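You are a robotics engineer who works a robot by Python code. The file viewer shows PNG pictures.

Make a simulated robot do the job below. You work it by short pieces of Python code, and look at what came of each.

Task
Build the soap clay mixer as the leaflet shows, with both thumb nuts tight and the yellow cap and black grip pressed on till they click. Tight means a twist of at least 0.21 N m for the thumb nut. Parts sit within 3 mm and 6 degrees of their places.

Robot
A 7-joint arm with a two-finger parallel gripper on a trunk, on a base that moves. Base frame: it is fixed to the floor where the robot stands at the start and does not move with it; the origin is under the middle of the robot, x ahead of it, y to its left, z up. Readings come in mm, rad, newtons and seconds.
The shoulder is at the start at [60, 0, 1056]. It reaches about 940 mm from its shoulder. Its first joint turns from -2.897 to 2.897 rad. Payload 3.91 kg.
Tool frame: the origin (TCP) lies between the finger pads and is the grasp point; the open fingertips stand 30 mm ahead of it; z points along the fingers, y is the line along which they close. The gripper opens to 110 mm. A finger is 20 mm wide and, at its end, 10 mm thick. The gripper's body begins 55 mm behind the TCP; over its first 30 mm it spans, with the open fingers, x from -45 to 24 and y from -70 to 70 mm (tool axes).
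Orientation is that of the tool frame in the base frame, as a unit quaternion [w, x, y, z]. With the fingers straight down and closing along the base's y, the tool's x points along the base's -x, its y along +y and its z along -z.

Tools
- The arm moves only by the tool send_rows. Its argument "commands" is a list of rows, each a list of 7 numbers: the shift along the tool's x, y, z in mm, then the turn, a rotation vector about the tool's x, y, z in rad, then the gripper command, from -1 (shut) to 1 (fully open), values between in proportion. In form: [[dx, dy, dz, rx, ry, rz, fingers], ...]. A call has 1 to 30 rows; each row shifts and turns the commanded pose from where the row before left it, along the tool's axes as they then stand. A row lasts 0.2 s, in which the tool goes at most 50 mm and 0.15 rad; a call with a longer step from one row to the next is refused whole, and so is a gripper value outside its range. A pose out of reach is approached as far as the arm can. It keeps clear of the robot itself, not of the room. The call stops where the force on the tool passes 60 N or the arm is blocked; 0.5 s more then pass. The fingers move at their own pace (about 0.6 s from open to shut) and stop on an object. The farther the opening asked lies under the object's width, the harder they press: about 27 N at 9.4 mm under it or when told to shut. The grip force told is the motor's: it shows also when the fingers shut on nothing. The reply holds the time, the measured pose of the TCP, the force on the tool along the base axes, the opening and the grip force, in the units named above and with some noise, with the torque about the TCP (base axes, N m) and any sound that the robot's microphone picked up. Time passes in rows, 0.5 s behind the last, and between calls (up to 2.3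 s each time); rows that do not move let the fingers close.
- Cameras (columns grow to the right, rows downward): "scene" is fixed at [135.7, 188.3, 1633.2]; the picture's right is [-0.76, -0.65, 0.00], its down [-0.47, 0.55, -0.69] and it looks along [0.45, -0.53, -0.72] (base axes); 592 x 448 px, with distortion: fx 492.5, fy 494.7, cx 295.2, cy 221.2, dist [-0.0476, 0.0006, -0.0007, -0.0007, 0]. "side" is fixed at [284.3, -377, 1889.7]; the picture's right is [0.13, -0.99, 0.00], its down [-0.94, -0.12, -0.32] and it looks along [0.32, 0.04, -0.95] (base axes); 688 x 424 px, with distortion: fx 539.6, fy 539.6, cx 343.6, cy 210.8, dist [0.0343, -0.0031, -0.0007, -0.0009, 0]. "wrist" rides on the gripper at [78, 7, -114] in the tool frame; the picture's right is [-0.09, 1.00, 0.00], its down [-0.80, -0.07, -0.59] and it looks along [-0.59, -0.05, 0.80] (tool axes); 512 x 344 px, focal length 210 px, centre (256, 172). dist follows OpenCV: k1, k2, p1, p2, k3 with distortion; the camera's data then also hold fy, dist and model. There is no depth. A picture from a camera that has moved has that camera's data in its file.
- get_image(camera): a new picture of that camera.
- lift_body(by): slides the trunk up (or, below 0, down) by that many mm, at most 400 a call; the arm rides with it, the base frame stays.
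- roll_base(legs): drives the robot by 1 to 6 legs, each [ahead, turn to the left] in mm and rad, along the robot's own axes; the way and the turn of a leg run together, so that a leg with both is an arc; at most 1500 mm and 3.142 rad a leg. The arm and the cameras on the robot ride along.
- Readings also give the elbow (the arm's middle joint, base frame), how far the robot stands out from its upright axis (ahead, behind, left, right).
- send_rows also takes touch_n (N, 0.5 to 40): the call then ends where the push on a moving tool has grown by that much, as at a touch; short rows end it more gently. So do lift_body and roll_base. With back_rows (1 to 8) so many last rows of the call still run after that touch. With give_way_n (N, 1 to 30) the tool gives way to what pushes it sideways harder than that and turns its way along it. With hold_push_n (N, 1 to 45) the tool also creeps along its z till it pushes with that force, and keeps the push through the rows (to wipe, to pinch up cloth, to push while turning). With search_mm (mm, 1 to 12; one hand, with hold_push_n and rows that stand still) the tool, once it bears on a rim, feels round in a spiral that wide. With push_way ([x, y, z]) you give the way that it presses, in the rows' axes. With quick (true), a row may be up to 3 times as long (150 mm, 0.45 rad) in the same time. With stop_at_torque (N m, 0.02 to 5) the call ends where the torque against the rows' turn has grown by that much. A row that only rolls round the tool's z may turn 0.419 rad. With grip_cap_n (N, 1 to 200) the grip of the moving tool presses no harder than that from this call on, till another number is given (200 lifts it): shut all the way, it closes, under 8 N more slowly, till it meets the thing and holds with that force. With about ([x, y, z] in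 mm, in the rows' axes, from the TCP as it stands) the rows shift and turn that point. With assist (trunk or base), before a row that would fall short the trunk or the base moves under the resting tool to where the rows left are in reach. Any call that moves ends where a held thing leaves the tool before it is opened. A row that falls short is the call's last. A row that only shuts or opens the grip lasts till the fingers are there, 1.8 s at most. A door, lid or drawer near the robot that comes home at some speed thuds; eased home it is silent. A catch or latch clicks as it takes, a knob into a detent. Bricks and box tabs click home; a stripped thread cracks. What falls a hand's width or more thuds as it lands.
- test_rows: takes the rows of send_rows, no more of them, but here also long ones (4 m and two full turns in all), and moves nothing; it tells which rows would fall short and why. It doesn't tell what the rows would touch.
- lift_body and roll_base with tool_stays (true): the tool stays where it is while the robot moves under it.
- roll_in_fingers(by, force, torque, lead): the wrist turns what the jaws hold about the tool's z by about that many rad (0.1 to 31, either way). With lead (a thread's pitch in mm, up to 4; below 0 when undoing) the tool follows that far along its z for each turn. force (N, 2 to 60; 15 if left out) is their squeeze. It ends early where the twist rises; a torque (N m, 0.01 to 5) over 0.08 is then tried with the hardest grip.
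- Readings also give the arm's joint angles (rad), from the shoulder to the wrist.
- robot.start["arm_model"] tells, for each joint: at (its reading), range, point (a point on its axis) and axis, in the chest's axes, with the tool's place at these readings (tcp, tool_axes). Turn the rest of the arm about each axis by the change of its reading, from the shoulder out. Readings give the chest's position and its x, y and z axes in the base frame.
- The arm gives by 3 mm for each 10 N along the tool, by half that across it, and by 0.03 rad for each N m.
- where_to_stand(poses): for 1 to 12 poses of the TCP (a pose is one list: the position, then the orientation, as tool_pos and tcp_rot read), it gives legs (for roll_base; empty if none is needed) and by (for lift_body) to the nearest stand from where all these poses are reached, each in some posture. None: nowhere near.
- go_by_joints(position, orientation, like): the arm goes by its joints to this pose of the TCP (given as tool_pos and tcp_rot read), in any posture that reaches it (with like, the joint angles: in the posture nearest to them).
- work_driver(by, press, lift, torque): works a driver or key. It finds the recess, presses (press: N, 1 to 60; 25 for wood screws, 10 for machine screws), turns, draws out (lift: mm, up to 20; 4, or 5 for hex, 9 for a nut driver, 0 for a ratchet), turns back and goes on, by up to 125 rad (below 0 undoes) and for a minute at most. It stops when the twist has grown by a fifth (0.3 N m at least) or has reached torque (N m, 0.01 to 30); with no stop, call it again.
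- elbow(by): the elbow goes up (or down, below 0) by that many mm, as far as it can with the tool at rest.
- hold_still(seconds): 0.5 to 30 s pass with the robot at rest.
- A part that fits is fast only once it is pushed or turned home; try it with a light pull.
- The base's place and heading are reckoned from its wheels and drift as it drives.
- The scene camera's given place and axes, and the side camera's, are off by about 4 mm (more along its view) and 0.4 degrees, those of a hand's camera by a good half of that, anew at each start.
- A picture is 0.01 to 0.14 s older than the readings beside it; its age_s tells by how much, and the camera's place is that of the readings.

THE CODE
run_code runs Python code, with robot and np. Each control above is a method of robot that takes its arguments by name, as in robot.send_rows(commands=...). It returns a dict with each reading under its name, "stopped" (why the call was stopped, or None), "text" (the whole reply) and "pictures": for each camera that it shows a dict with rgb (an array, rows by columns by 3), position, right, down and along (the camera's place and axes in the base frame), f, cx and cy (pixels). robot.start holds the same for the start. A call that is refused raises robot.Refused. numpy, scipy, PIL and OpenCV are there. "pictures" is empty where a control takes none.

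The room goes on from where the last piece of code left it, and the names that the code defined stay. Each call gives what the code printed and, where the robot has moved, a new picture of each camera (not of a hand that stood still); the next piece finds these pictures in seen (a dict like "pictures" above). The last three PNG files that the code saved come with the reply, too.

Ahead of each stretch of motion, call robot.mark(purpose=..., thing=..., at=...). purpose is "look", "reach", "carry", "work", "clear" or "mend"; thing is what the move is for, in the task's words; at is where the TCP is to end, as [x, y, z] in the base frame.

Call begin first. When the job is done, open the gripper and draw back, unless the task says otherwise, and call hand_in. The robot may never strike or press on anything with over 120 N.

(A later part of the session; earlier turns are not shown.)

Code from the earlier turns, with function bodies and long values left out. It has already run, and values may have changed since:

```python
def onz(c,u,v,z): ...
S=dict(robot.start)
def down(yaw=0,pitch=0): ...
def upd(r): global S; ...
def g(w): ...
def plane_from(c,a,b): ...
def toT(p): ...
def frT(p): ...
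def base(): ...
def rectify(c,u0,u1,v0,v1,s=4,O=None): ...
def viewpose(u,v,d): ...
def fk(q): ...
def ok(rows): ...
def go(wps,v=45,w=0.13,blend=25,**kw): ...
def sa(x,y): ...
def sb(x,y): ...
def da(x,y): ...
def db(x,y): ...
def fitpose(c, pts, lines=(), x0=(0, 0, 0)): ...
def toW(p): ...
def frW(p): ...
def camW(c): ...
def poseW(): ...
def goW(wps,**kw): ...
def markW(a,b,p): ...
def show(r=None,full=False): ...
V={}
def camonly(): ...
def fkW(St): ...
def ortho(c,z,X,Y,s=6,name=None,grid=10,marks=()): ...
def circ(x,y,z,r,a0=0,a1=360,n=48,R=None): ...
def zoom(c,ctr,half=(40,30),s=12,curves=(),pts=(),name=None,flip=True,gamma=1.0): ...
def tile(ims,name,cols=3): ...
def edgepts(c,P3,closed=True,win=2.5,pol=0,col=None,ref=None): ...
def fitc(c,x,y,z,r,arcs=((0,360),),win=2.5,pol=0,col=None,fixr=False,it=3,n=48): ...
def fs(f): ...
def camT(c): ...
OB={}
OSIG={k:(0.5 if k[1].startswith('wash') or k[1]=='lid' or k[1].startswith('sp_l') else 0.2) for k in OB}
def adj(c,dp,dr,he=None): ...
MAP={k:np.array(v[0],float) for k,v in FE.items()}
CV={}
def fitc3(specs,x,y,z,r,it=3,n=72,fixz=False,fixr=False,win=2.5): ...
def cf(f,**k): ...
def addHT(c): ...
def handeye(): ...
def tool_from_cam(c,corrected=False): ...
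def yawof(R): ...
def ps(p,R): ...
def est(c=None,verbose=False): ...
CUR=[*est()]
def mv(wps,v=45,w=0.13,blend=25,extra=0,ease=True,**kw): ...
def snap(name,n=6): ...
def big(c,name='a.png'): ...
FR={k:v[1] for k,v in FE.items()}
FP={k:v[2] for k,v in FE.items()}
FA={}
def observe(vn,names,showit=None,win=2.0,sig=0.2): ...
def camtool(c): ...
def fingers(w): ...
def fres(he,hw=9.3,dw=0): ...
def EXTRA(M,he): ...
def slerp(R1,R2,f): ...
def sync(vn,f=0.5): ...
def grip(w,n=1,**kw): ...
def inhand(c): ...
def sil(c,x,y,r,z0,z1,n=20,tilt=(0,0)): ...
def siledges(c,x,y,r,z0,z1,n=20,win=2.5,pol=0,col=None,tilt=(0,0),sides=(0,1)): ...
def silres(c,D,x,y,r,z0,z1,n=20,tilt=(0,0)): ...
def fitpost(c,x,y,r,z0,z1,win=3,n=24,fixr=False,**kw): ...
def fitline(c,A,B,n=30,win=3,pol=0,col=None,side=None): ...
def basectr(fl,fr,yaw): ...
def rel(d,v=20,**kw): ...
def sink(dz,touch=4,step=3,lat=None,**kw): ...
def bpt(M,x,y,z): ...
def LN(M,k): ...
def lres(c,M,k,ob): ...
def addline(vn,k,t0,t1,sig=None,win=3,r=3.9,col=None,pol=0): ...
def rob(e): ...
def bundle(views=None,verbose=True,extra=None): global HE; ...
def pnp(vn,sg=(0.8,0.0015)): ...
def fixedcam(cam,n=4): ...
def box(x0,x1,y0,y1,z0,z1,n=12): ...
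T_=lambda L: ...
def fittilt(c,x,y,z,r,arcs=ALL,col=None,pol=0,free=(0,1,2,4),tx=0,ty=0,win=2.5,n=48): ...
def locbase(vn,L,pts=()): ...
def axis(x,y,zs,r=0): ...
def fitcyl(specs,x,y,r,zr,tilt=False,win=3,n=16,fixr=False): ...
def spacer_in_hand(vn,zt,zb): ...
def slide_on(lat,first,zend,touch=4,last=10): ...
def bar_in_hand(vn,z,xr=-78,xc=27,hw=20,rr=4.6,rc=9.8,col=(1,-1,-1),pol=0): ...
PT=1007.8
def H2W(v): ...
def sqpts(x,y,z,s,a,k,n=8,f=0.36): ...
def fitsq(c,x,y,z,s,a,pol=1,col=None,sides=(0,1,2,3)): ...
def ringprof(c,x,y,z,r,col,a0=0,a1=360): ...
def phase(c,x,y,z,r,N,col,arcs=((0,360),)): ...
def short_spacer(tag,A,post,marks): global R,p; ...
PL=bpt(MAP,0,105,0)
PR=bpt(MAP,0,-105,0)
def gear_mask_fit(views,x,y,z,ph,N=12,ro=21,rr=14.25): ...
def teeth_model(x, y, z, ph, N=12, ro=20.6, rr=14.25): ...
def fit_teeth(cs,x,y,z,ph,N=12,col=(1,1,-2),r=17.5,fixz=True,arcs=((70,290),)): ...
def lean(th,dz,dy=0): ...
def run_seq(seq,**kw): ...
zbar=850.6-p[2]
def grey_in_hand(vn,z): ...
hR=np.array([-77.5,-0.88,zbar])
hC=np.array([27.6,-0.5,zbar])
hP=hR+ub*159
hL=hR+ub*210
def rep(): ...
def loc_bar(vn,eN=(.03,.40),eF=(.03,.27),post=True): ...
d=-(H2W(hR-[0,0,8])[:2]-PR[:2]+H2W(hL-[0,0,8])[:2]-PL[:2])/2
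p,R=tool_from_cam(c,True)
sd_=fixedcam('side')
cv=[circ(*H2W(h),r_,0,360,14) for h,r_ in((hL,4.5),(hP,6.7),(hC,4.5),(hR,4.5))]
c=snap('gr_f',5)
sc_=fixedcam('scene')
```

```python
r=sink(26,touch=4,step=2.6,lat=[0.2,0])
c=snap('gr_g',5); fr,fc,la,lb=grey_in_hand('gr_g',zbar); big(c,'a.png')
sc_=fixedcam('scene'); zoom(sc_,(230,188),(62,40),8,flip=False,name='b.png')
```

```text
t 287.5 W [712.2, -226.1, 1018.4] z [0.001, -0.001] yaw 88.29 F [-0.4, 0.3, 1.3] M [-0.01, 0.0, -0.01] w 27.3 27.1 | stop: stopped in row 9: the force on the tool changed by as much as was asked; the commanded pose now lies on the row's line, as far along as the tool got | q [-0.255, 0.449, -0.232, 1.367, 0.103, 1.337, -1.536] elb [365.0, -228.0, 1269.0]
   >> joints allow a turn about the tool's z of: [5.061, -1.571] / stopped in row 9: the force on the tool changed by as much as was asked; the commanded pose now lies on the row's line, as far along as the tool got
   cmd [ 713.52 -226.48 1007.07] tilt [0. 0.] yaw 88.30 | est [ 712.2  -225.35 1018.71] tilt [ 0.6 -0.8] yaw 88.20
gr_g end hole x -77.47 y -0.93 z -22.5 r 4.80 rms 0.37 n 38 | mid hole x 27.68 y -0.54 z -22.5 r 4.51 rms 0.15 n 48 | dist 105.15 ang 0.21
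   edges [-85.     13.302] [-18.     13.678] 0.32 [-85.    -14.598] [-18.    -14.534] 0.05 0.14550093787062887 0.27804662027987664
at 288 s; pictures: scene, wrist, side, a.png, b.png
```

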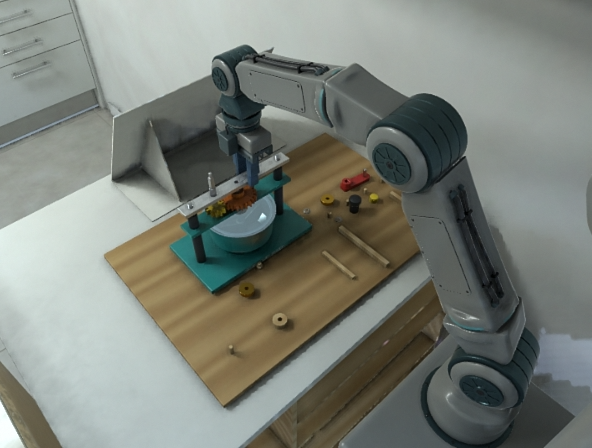

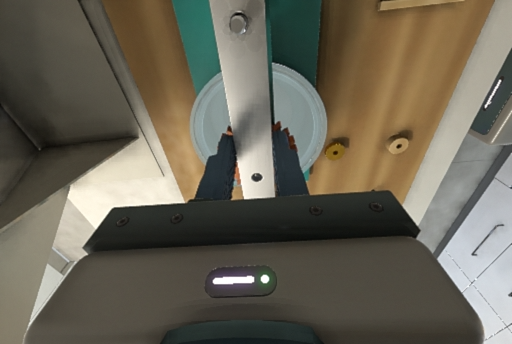

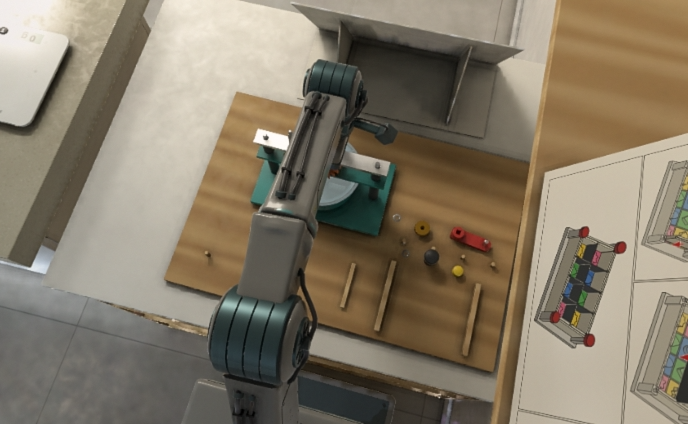

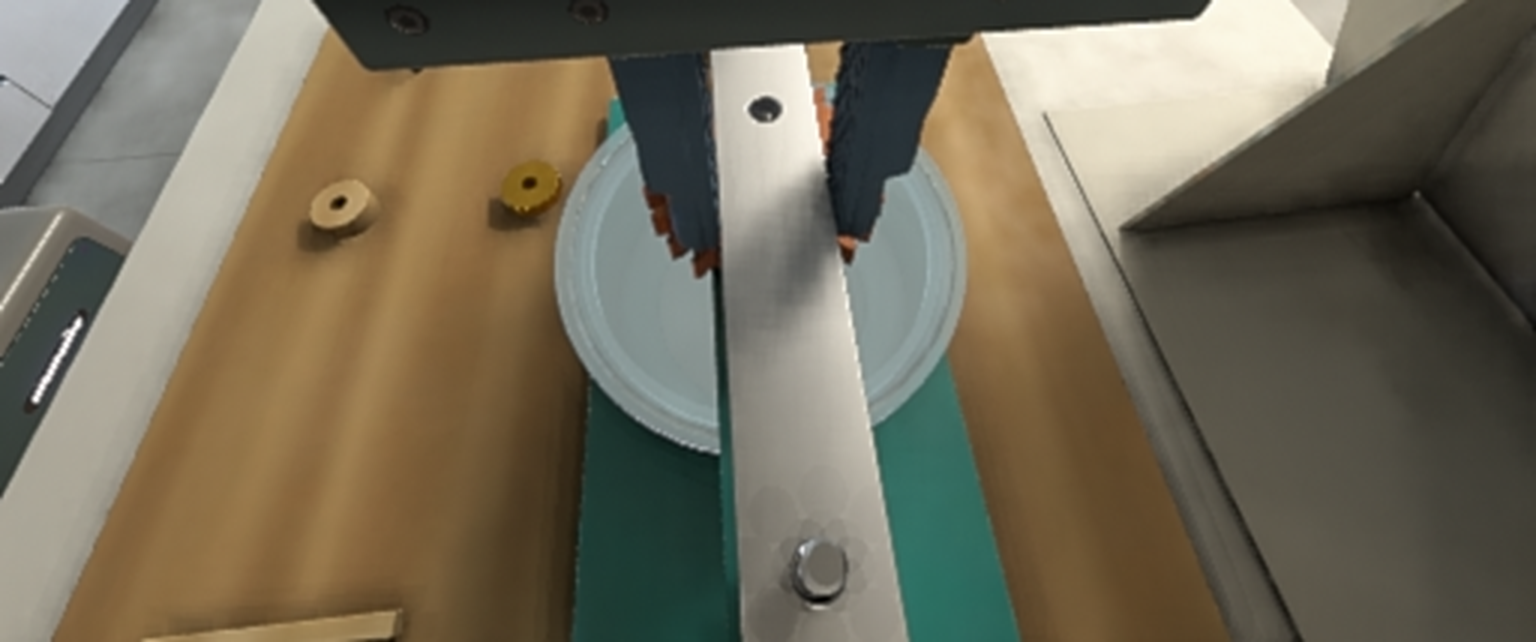

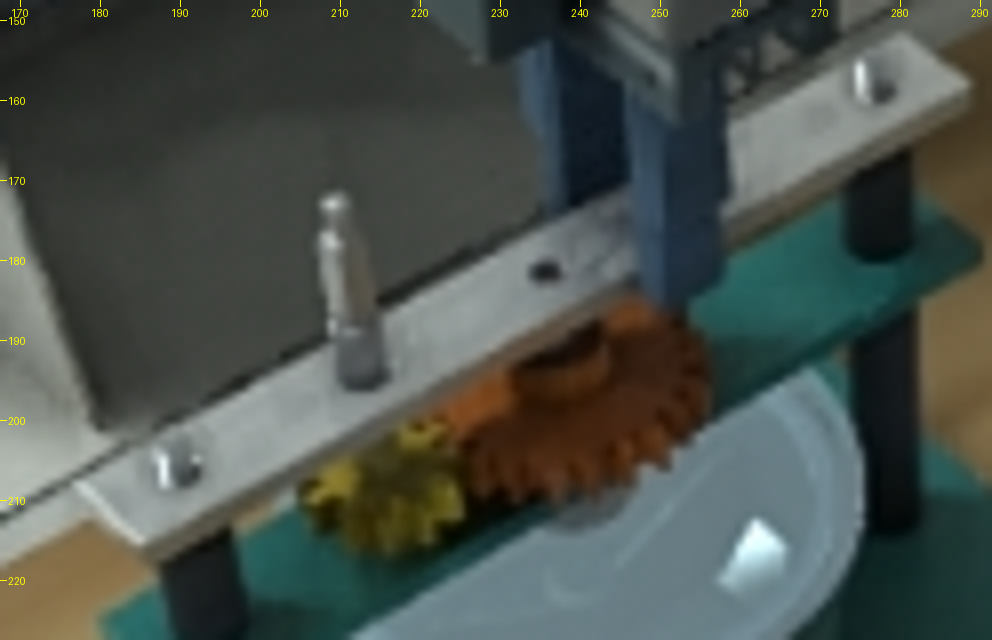

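```python
for it in range(2):
    cvs=[addline('gr_g','eN',.03,.36),addline('gr_g','eF',.03,.25,col=(1,-1,-1))]; observe('gr_g',['nut1','sock'],win=3)
    c=pnp('gr_g')
f=fitc(c,PR[0],PR[1],PT,2.9,win=3); print(fs(f))
p,R=tool_from_cam(c,True); print(ps(p,R)); rep()
tile([zoom(c,(240,22),(16,16),20,curves=[circ(PR[0],PR[1],PT,2.9,0,360,24),circ(PR[0],PR[1],H2W(hR)[2],3.9,0,360,24)],gamma=0.7),zoom(c,(256,177),(10,10),32,curves=[circ(715,-199,991,2.5,0,360,16)],gamma=0.6)],'a.png',2)
print(S['ft_force'],[k for k in S.keys()])
# earlier close views of the post's thread end
tile([zoom(CV['s3_d'],(255,118),(12,16),22),zoom(CV['pi_g'],(82,145),(20,16),22),zoom(CV['ss_e'],(104,165),(18,16),22)],'b.png',3)
```

```text
gr_g dv [ 0.53 -0.96 -1.39] [-1.3 -0.6  0.3] {'nut1': 0.13, 'sock': 0.1} {'eN': 0.32, 'eF': 0.29}
gr_g dv [ 0.6  -1.03 -1.17] [-1.4 -0.7  0.4] {'nut1': 0.12, 'sock': 0.09} {'eN': 0.25, 'eF': 0.17}
x 711.24 y -303.40 z 1007.8 r 3.48 rms 0.47 n 38
[ 712.47 -226.09 1017.34] tilt [ 1.  -2.4] yaw 88.11
R [ 710.815 -303.647  986.987] off [-1.19  0.36]
C [ 713.909 -198.592  986.74 ] off [-1.09  0.41]
P [ 715.495 -144.716  986.613] off [-1.    0.88]
L [716.997 -93.738 986.493] off [-0.5   0.34]
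[-0.4, 0.3, 1.3] ['stopped', 'text', 't', 'tool_pos', 'tcp_rot', 'ft_force', 'moment', 'grip_width', 'grip_force', 'joint angles', 'elbow', "joints allow a turn about the tool's z of", 'trunk travel left (down, up)', 'robot x, y, heading', 'stands out', 'chest position', 'chest axes', 'stopped in row 9', 'pictures']
at 288 s; pictures: a.png
```

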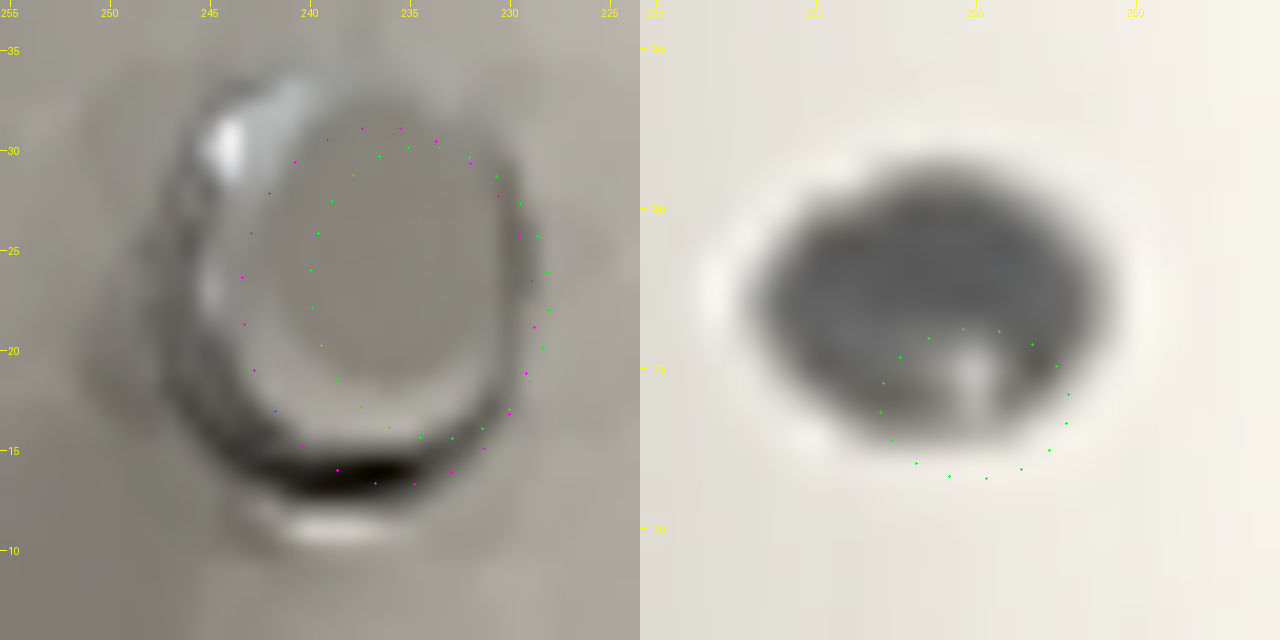

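```python
ch=inhand(V['gr_g']); zt_=PT-1017.8
q=onz(ch,236.0,25.3,zt_); print('post top in hand',q,'hole',hR)
ch2=inhand(V['gr_f']); q=onz(ch2,238.4,23.4,PT-1033.2); print('before',q)
ch2=inhand(V['gr_e']); q=onz(ch2,241.1,21.9,PT-1043.1); print('before',q)
r=upd(robot.hold_still(seconds=0.5)); print(r['text'][:700])
sd_=fixedcam('side'); zoom(sd_,(320,150),(78,30),9,flip=False,name='a.png')
tile([zoom(CV['s3_d'],(255,118),(12,16),22),zoom(CV['pi_g'],(82,145),(20,16),22)],'b.png',2)
```

```text
post top in hand [-76.854  -1.286 -10.   ] hole [-77.5    -0.88  -22.536]
before [-77.224  -1.131 -25.4  ]
before [-77.613  -0.182 -35.3  ]
t: 288.1
tool_pos: [992.2, -269.6, 1018.4]
tcp_rot: [0.0, 0.716, -0.698, 0.001]
ft_force: [-0.1, -0.2, -0.1]
mean force: [0.15, 0.32, 0.9]
moment: [0.01, -0.01, 0.01]
grip_width: 27.3
grip_force: 27.1
joint angles: [-0.255, 0.449, -0.232, 1.367, 0.103, 1.337, -1.536]
elbow: [645.5, -291.1, 1269.5]
trunk travel left (down, up): [-387.0, 223.0]
robot x, y, heading: [388.5, -346.1, 0.038]
stands out: [659.0, 250.0, 258.0, 258.0]
chest position: [392.1, -344.2, 942.2]
chest axes: [[0.9993, 0.0376, -0.0001], [-0.0376, 0.9993, -0.0001], [0.0001, 0.0001, 1.0]]
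at 288 s; pictures: scene, wrist, side, a.png, b.png
```

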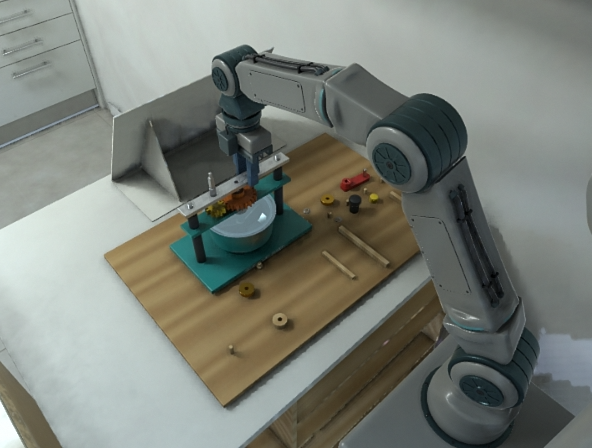

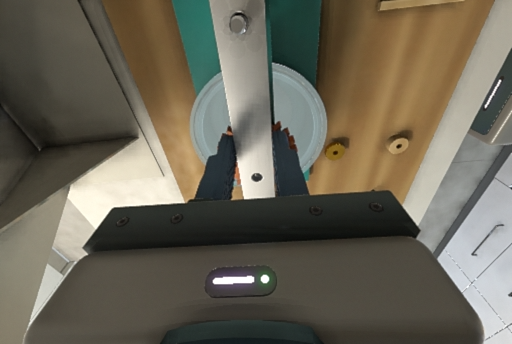

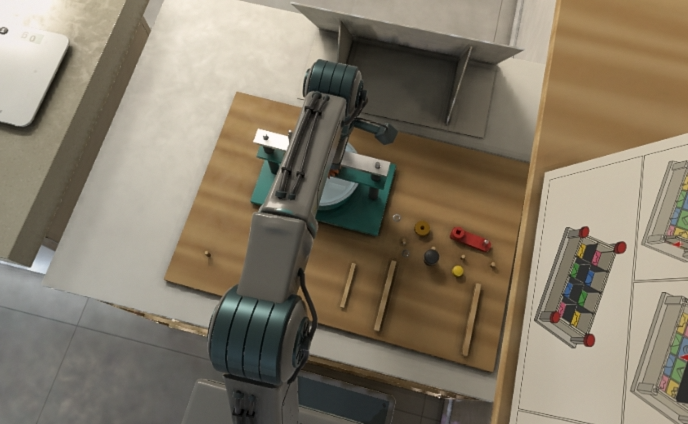

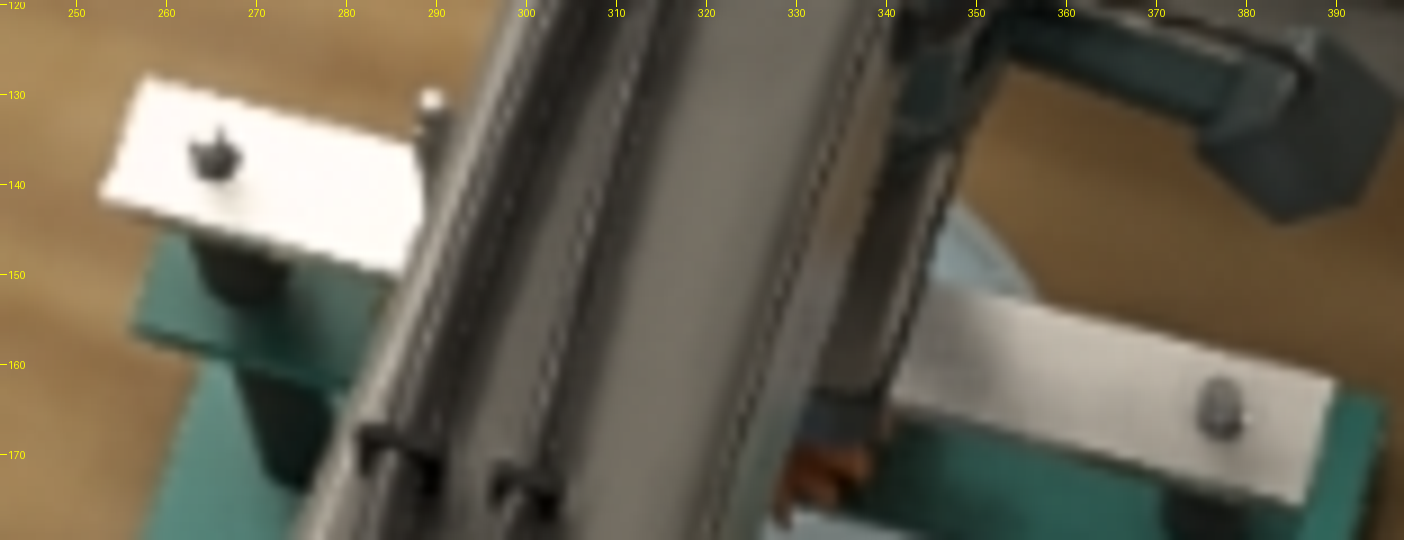

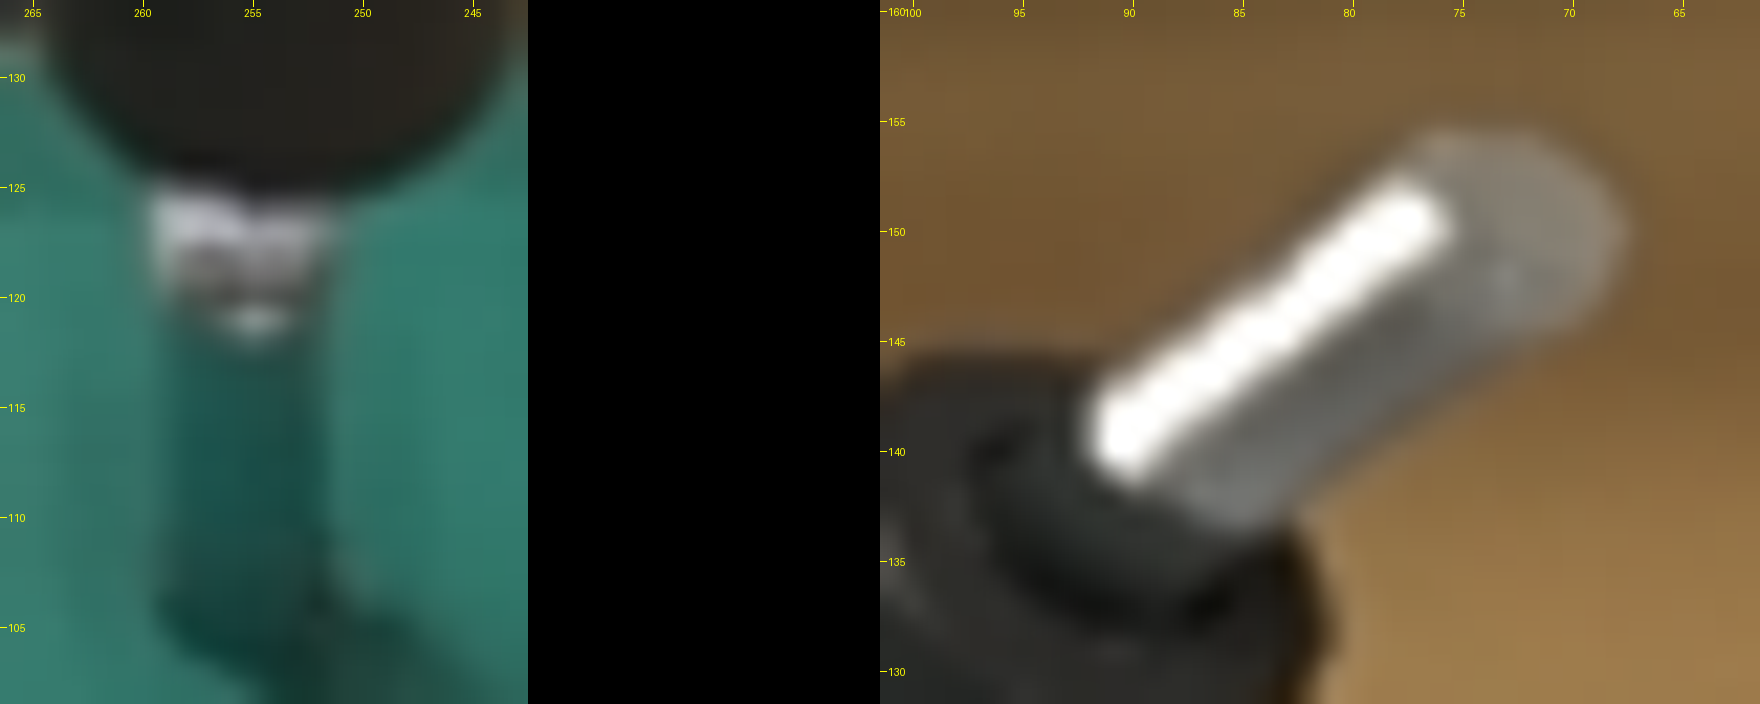

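```python
r=sink(11,touch=4,step=2,lat=[0.7,0.6,0.3])
c=snap('gr_h',5); fr,fc,la,lb=grey_in_hand('gr_h',zbar)
tile([zoom(c,(240,22),(16,16),20,gamma=0.7),zoom(c,(256,177),(10,10),32,gamma=0.6)],'a.png',2)
sc_=fixedcam('scene'); zoom(sc_,(230,188),(62,40),8,flip=False,name='b.png')
```

```text
t 290.2 W [713.2, -224.7, 1010.5] z [0.001, -0.001] yaw 88.29 F [0.8, 0.3, 0.1] M [-0.04, 0.01, 0.02] w 27.3 26.4 | stop: stopped in row 7: the force on the tool changed by as much as was asked; the commanded pose now lies on the row's line, as far along as the tool got | q [-0.255, 0.454, -0.229, 1.381, 0.103, 1.318, -1.534] elb [363.0, -231.0, 1268.0]
   >> joints allow a turn about the tool's z of: [5.061, -1.571] / stopped in row 7: the force on the tool changed by as much as was asked; the commanded pose now lies on the row's line, as far along as the tool got
   cmd [ 712.9  -224.75 1008.01] tilt [ 0.6 -0.8] yaw 88.20 | est [ 713.43 -224.58 1010.98] tilt [ 0.9 -1.2] yaw 88.25
gr_h end hole x -77.65 y -1.26 z -22.5 r 4.77 rms 0.28 n 41 | mid hole x 27.82 y -0.43 z -22.5 r 4.64 rms 0.16 n 48 | dist 105.47 ang 0.45
   edges [-85.    13.47] [-18.     13.635] 0.14 [-85.    -14.569] [-18.    -14.519] 0.04 0.13553355120685492 0.1581145282857588
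at 290 s; pictures: scene, wrist, side, a.png, b.png
```

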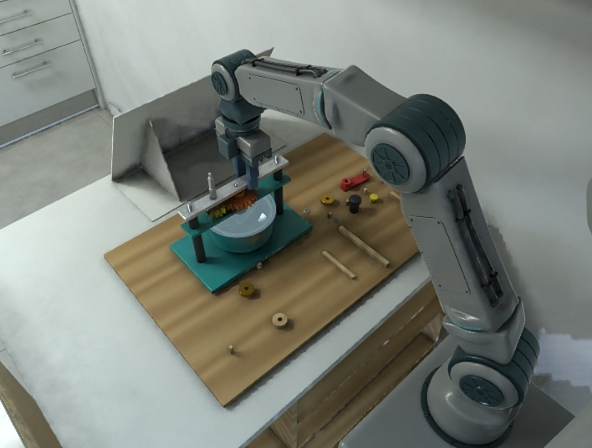

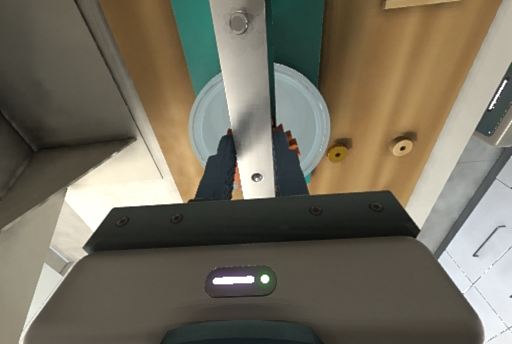

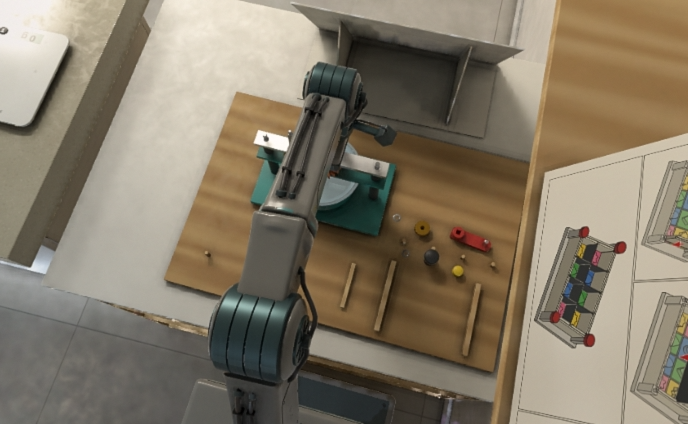

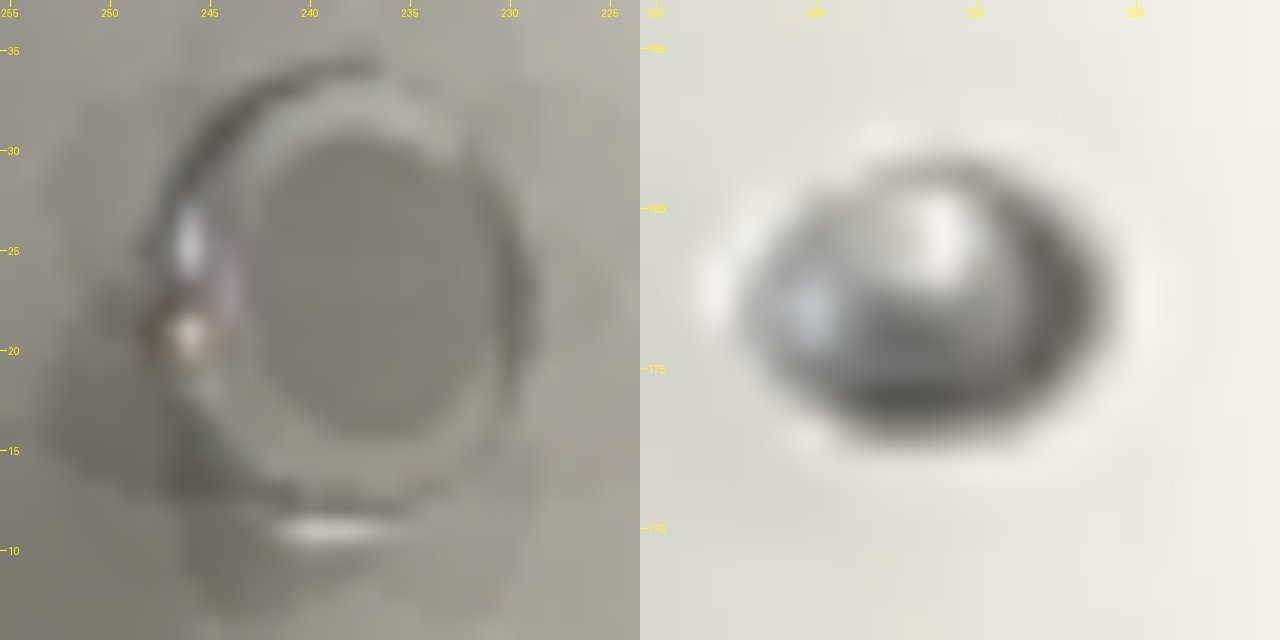

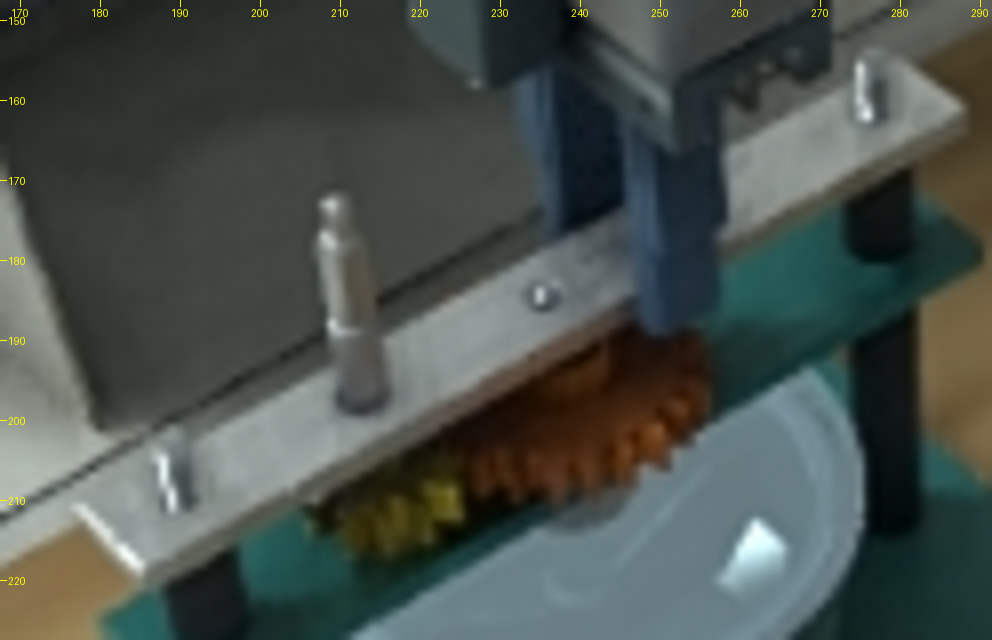

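```python
for it in range(2):
    cvs=[addline('gr_h','eN',.03,.36),addline('gr_h','eF',.03,.25,col=(1,-1,-1))]; observe('gr_h',['nut1','sock'],win=3)
    c=pnp('gr_h')
p,R=tool_from_cam(c,True); print(ps(p,R)); rep()
sc_=fixedcam('scene'); sd_=fixedcam('side'); KEEP={'y88':(sc_,sd_,p.copy(),R.copy())}
def boxw(p,R,x,y,z,n=14):
    P=[]
    for i,(a,b,c_) in enumerate([(x,y,z)]):
        for yy in y:
            for zz in z: P+= [[t,yy,zz] for t in np.linspace(*x,n)]
        for xx in x:
            for zz in z: P+= [[xx,t,zz] for t in np.linspace(*y,n)]
        for xx in x:
            for yy in y: P+= [[xx,yy,t] for t in np.linspace(*z,n)]
    return p+np.array(P)@R.T
zoom(sc_,(245,135),(55,60),9,flip=False,name='a.png',gamma=0.7)
zoom(sc_,(245,135),(55,60),9,curves=[boxw(p,R,(-45,24),(-58,58),(-55,-85))],flip=False,name='b.png',gamma=0.7)
zoom(sd_,(350,115),(60,60),8,curves=[boxw(p,R,(-45,24),(-58,58),(-55,-85)),boxw(p,R,(65,100),(-13,27),(-108,-140))],flip=False,name='c.png',gamma=0.7)
```

```text
gr_h dv [ 0.07 -0.26 -0.76] [-0.9 -0.6 -0.7] {'nut1': 0.04, 'sock': 0.1} {'eN': 0.25, 'eF': 0.03}
gr_h dv [ 0.1  -0.28 -0.74] [-0.9 -0.6 -0.6] {'nut1': 0.04, 'sock': 0.09} {'eN': 0.2, 'eF': 0.03}
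[ 713.98 -225.29 1010.23] tilt [ 1.8 -2.9] yaw 88.24
R [ 712.528 -302.866  979.921] off [0.52 1.14]
C [ 715.377 -197.805  979.62 ] off [0.38 1.2 ]
P [ 716.839 -143.926  979.466] off [0.34 1.67]
L [718.221 -92.944 979.32 ] off [0.72 1.13]
at 290 s; pictures: a.png, b.png, c.png
```

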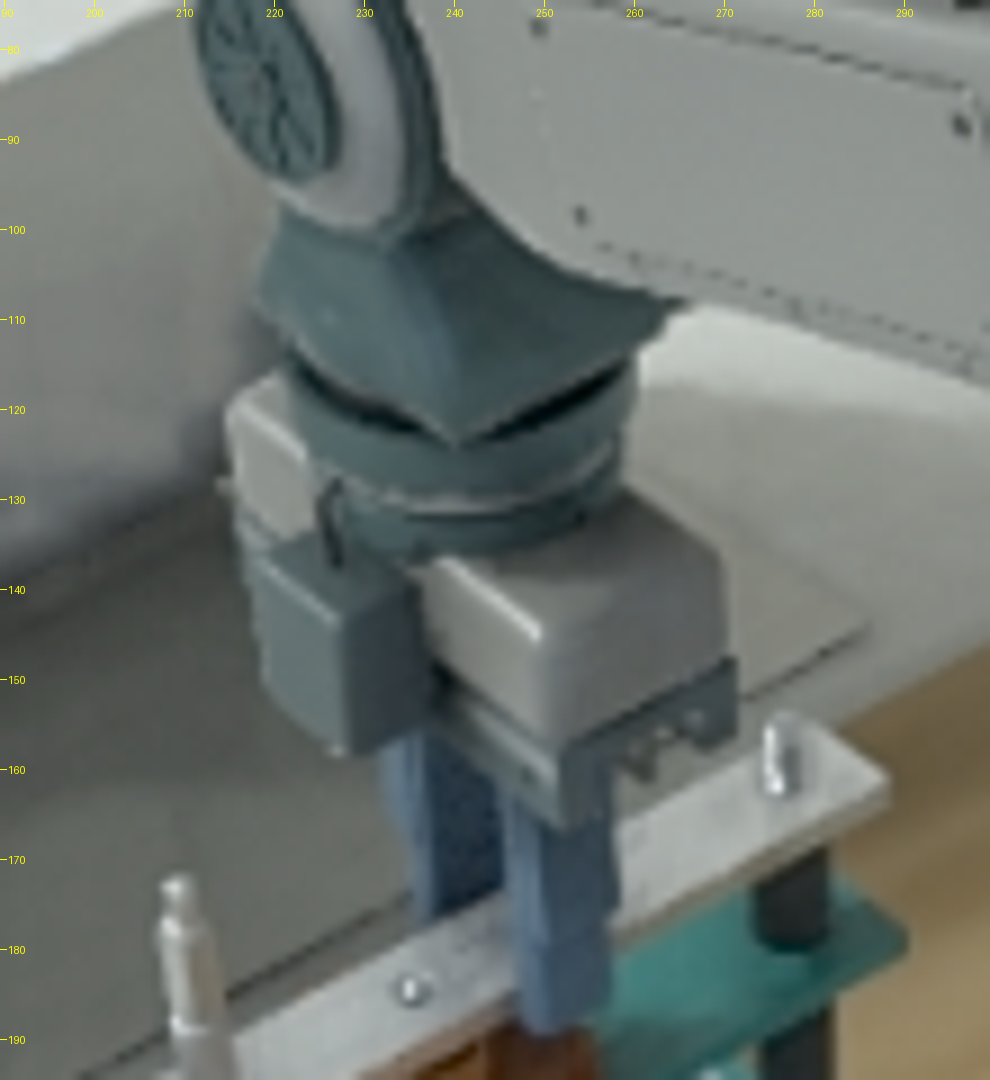

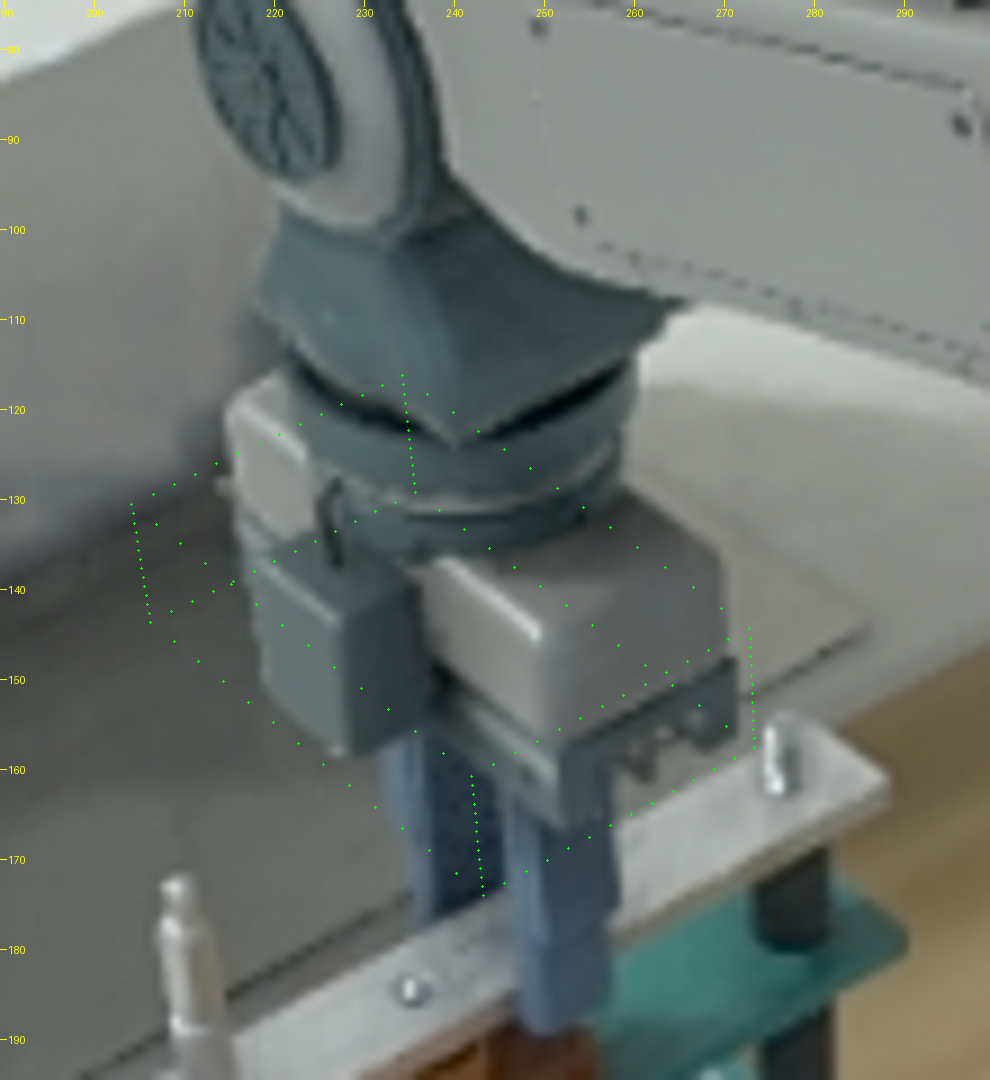

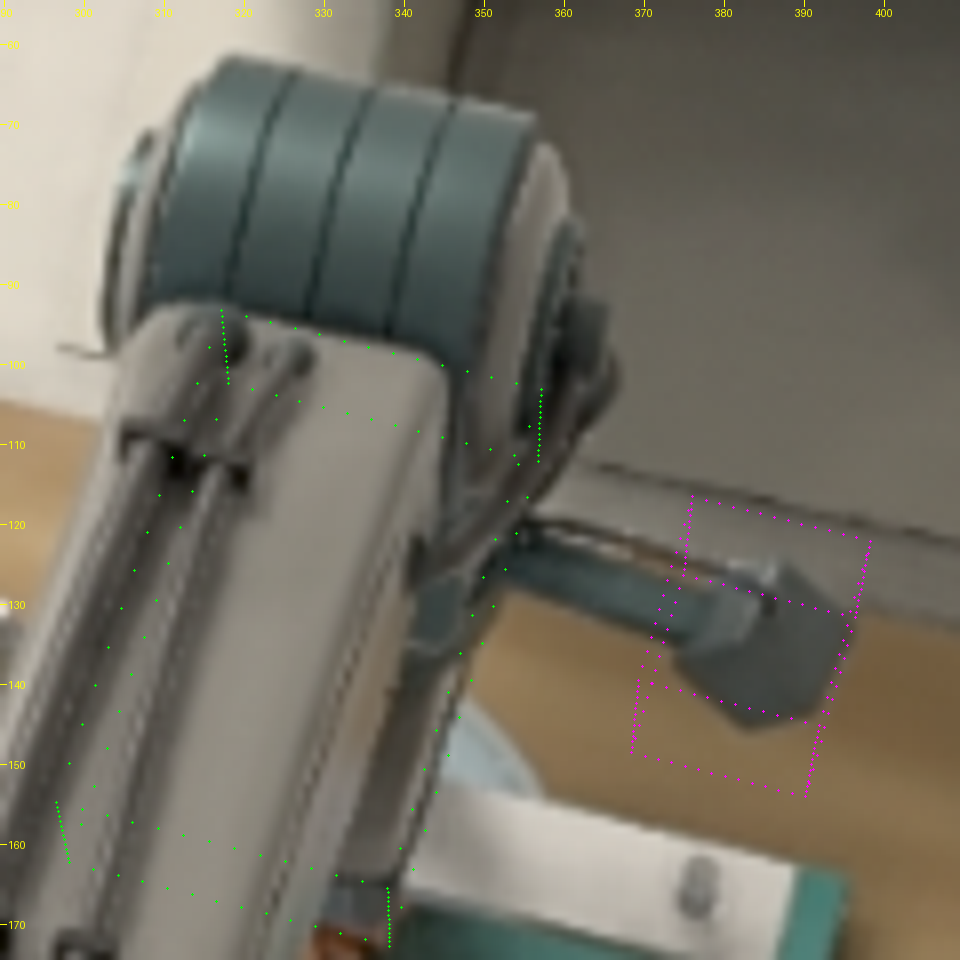

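```python
marks=[(*MAP['wash1'][:2],8),(*MAP['wash2'][:2],8),(*MAP['nut2'][:2],15),(609.7,-443.6,14),(635,-385,4)]
tile([ortho(CV['s3_e'],831,(590,720),(-470,-320),5,marks=marks),ortho(sd_,831,(560,720),(-470,-320),4,marks=marks)],'a.png',2)
ims=[]
for vn,k in (('s3_e','wash1'),('pi_a','wash2'),('s3_a','wash2'),('gr_a','wash2'),('pi_g','wash1'),('pi_g','wash2')):
    ims.append(zoom(CV[vn],MAP[k],(11,9),20,gamma=0.8))
tile(ims,'b.png',3)
# bar corners
for nm,vn,z in (('teal','s3_e',946.6),):
    ortho(CV[vn],z,(680,745),(-340,-290),12,name='c.png',grid=5)
print([k for k in OB if k[1].startswith('wash')])
```

```text
[('bowl_a', 'wash1'), ('bowl_a', 'wash2'), ('w8', 'wash1'), ('w8', 'wash2'), ('w9', 'wash1'), ('w9', 'wash2'), ('sc0', 'wash1'), ('sc0', 'wash2'), ('sd0', 'wash1'), ('sd0', 'wash2'), ('bowl_b', 'wash2'), ('bowl_f', 'wash1'), ('bowl_f', 'wash2'), ('bowl_d', 'wash1'), ('bowl_e', 'wash1'), ('bowl_c', 'wash2'), ('pad_d', 'wash1'), ('pad_g', 'wash1'), ('sl_d', 'wash1'), ('s2_d', 'wash1'), ('s2_e', 'wash1'), ('sl_e', 'wash1'), ('lid_c', 'wash1'), ('bu_d', 'wash1'), ('s3_a', 'wash2'), ('s3_d', 'wash1'), ('s3_e', 'wash1'), ('pi_a', 'wash2'), ('pi_b', 'wash2'), ('pi_c', 'wash2'), ('pi_d', 'wash1'), ('pi_e', 'wash1'), ('gr_a', 'wash2')]
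at 290 s; pictures: a.png, b.png, c.png
```

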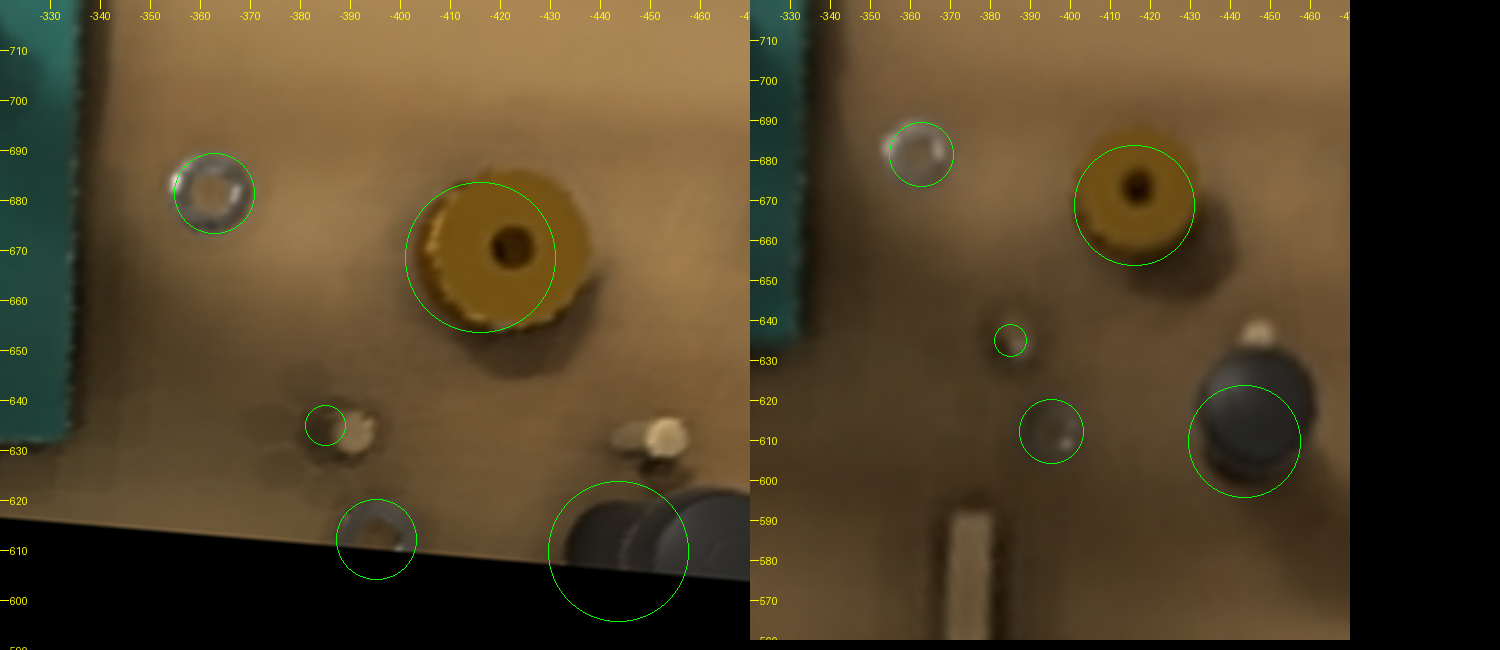

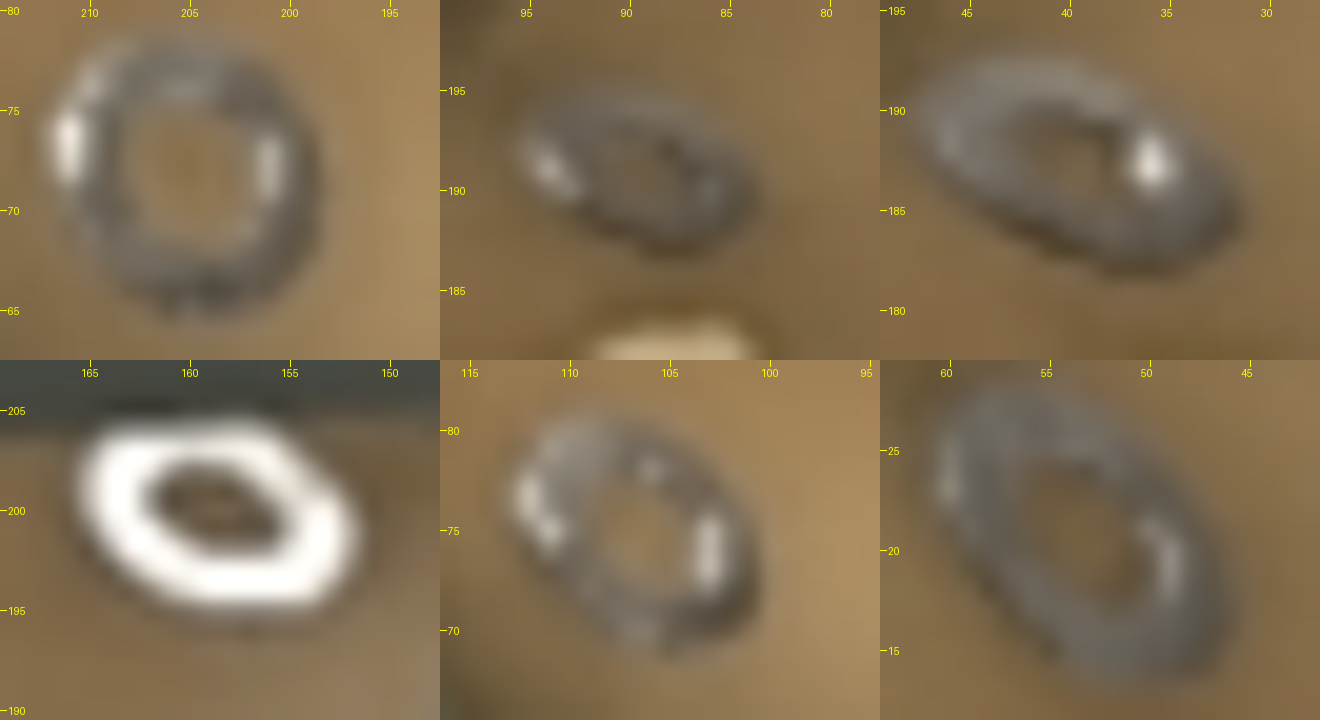

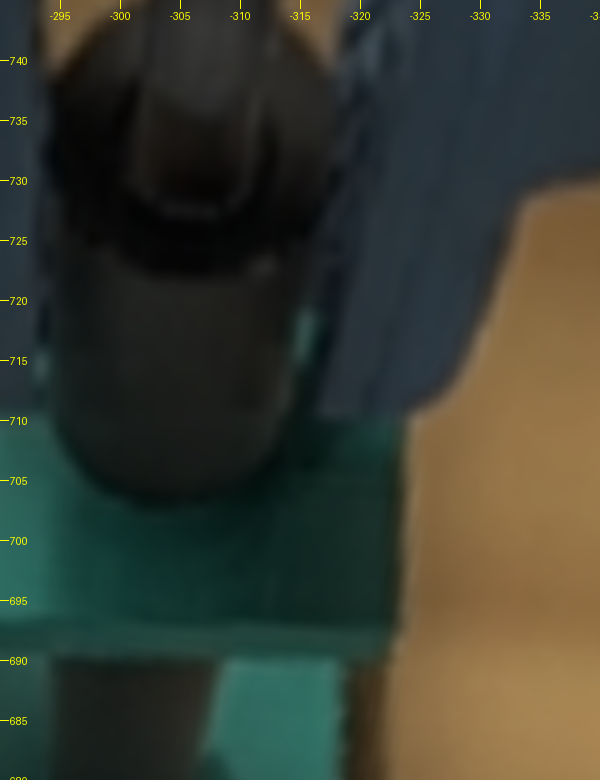

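```python
ZGB=988.8
markW('clear','grey bar',[713.5,-225,1046])
grip(38,1)
A=np.array(MAP['wash2'])
markW('reach','washer',[A[0],A[1],862.5])
c0=CUR[0].copy()
mv([([c0[0],c0[1],1030],None,g(38)),([690,-255,1050],down(70),g(34)),([630,-360,1005],down(22),g(26)),([A[0],A[1],945],down(0),g(23)),([A[0],A[1],903],down(0),g(23))],v=42,blend=14,extra=2)
snap('w2_a',6); big(CV['w2_a'],'a.png')
```

```text
t 290.8 W [714.9, -226.5, 1011.3] z [0.001, -0.001] yaw 88.29 F [0.1, 0.9, -0.1] M [0.02, -0.01, -0.01] w 38.3 0.0 | stop: None | q [-0.255, 0.452, -0.229, 1.384, 0.103, 1.316, -1.536] elb [367.0, -231.0, 1268.0]
   >> mean force: [0.42, -0.03, -0.07] / joints allow a turn about the tool's z of: [5.061, -1.571]
t 294.4 W [612.9, -397.2, 904.3] z [-0.006, 0.004] yaw 0.04 F [0.5, -0.5, 0.7] M [-0.05, 0.0, 0.01] w 23.5 0.1 | stop: None | q [-0.187, 0.375, -0.55, 1.885, 0.241, 0.951, -0.496] elb [338.0, -261.0, 1285.0]
   >> mean force: [0.0, -0.19, -0.26] / joints allow a turn about the tool's z of: [4.189, -2.793]
   cmd [ 612.07 -395.35  903.  ] tilt [0. 0.] yaw -0.00 | est [ 611.99 -395.94  904.01] tilt [-4.1  4. ] yaw 0.18
at 294 s; pictures: scene, wrist, side, a.png
```

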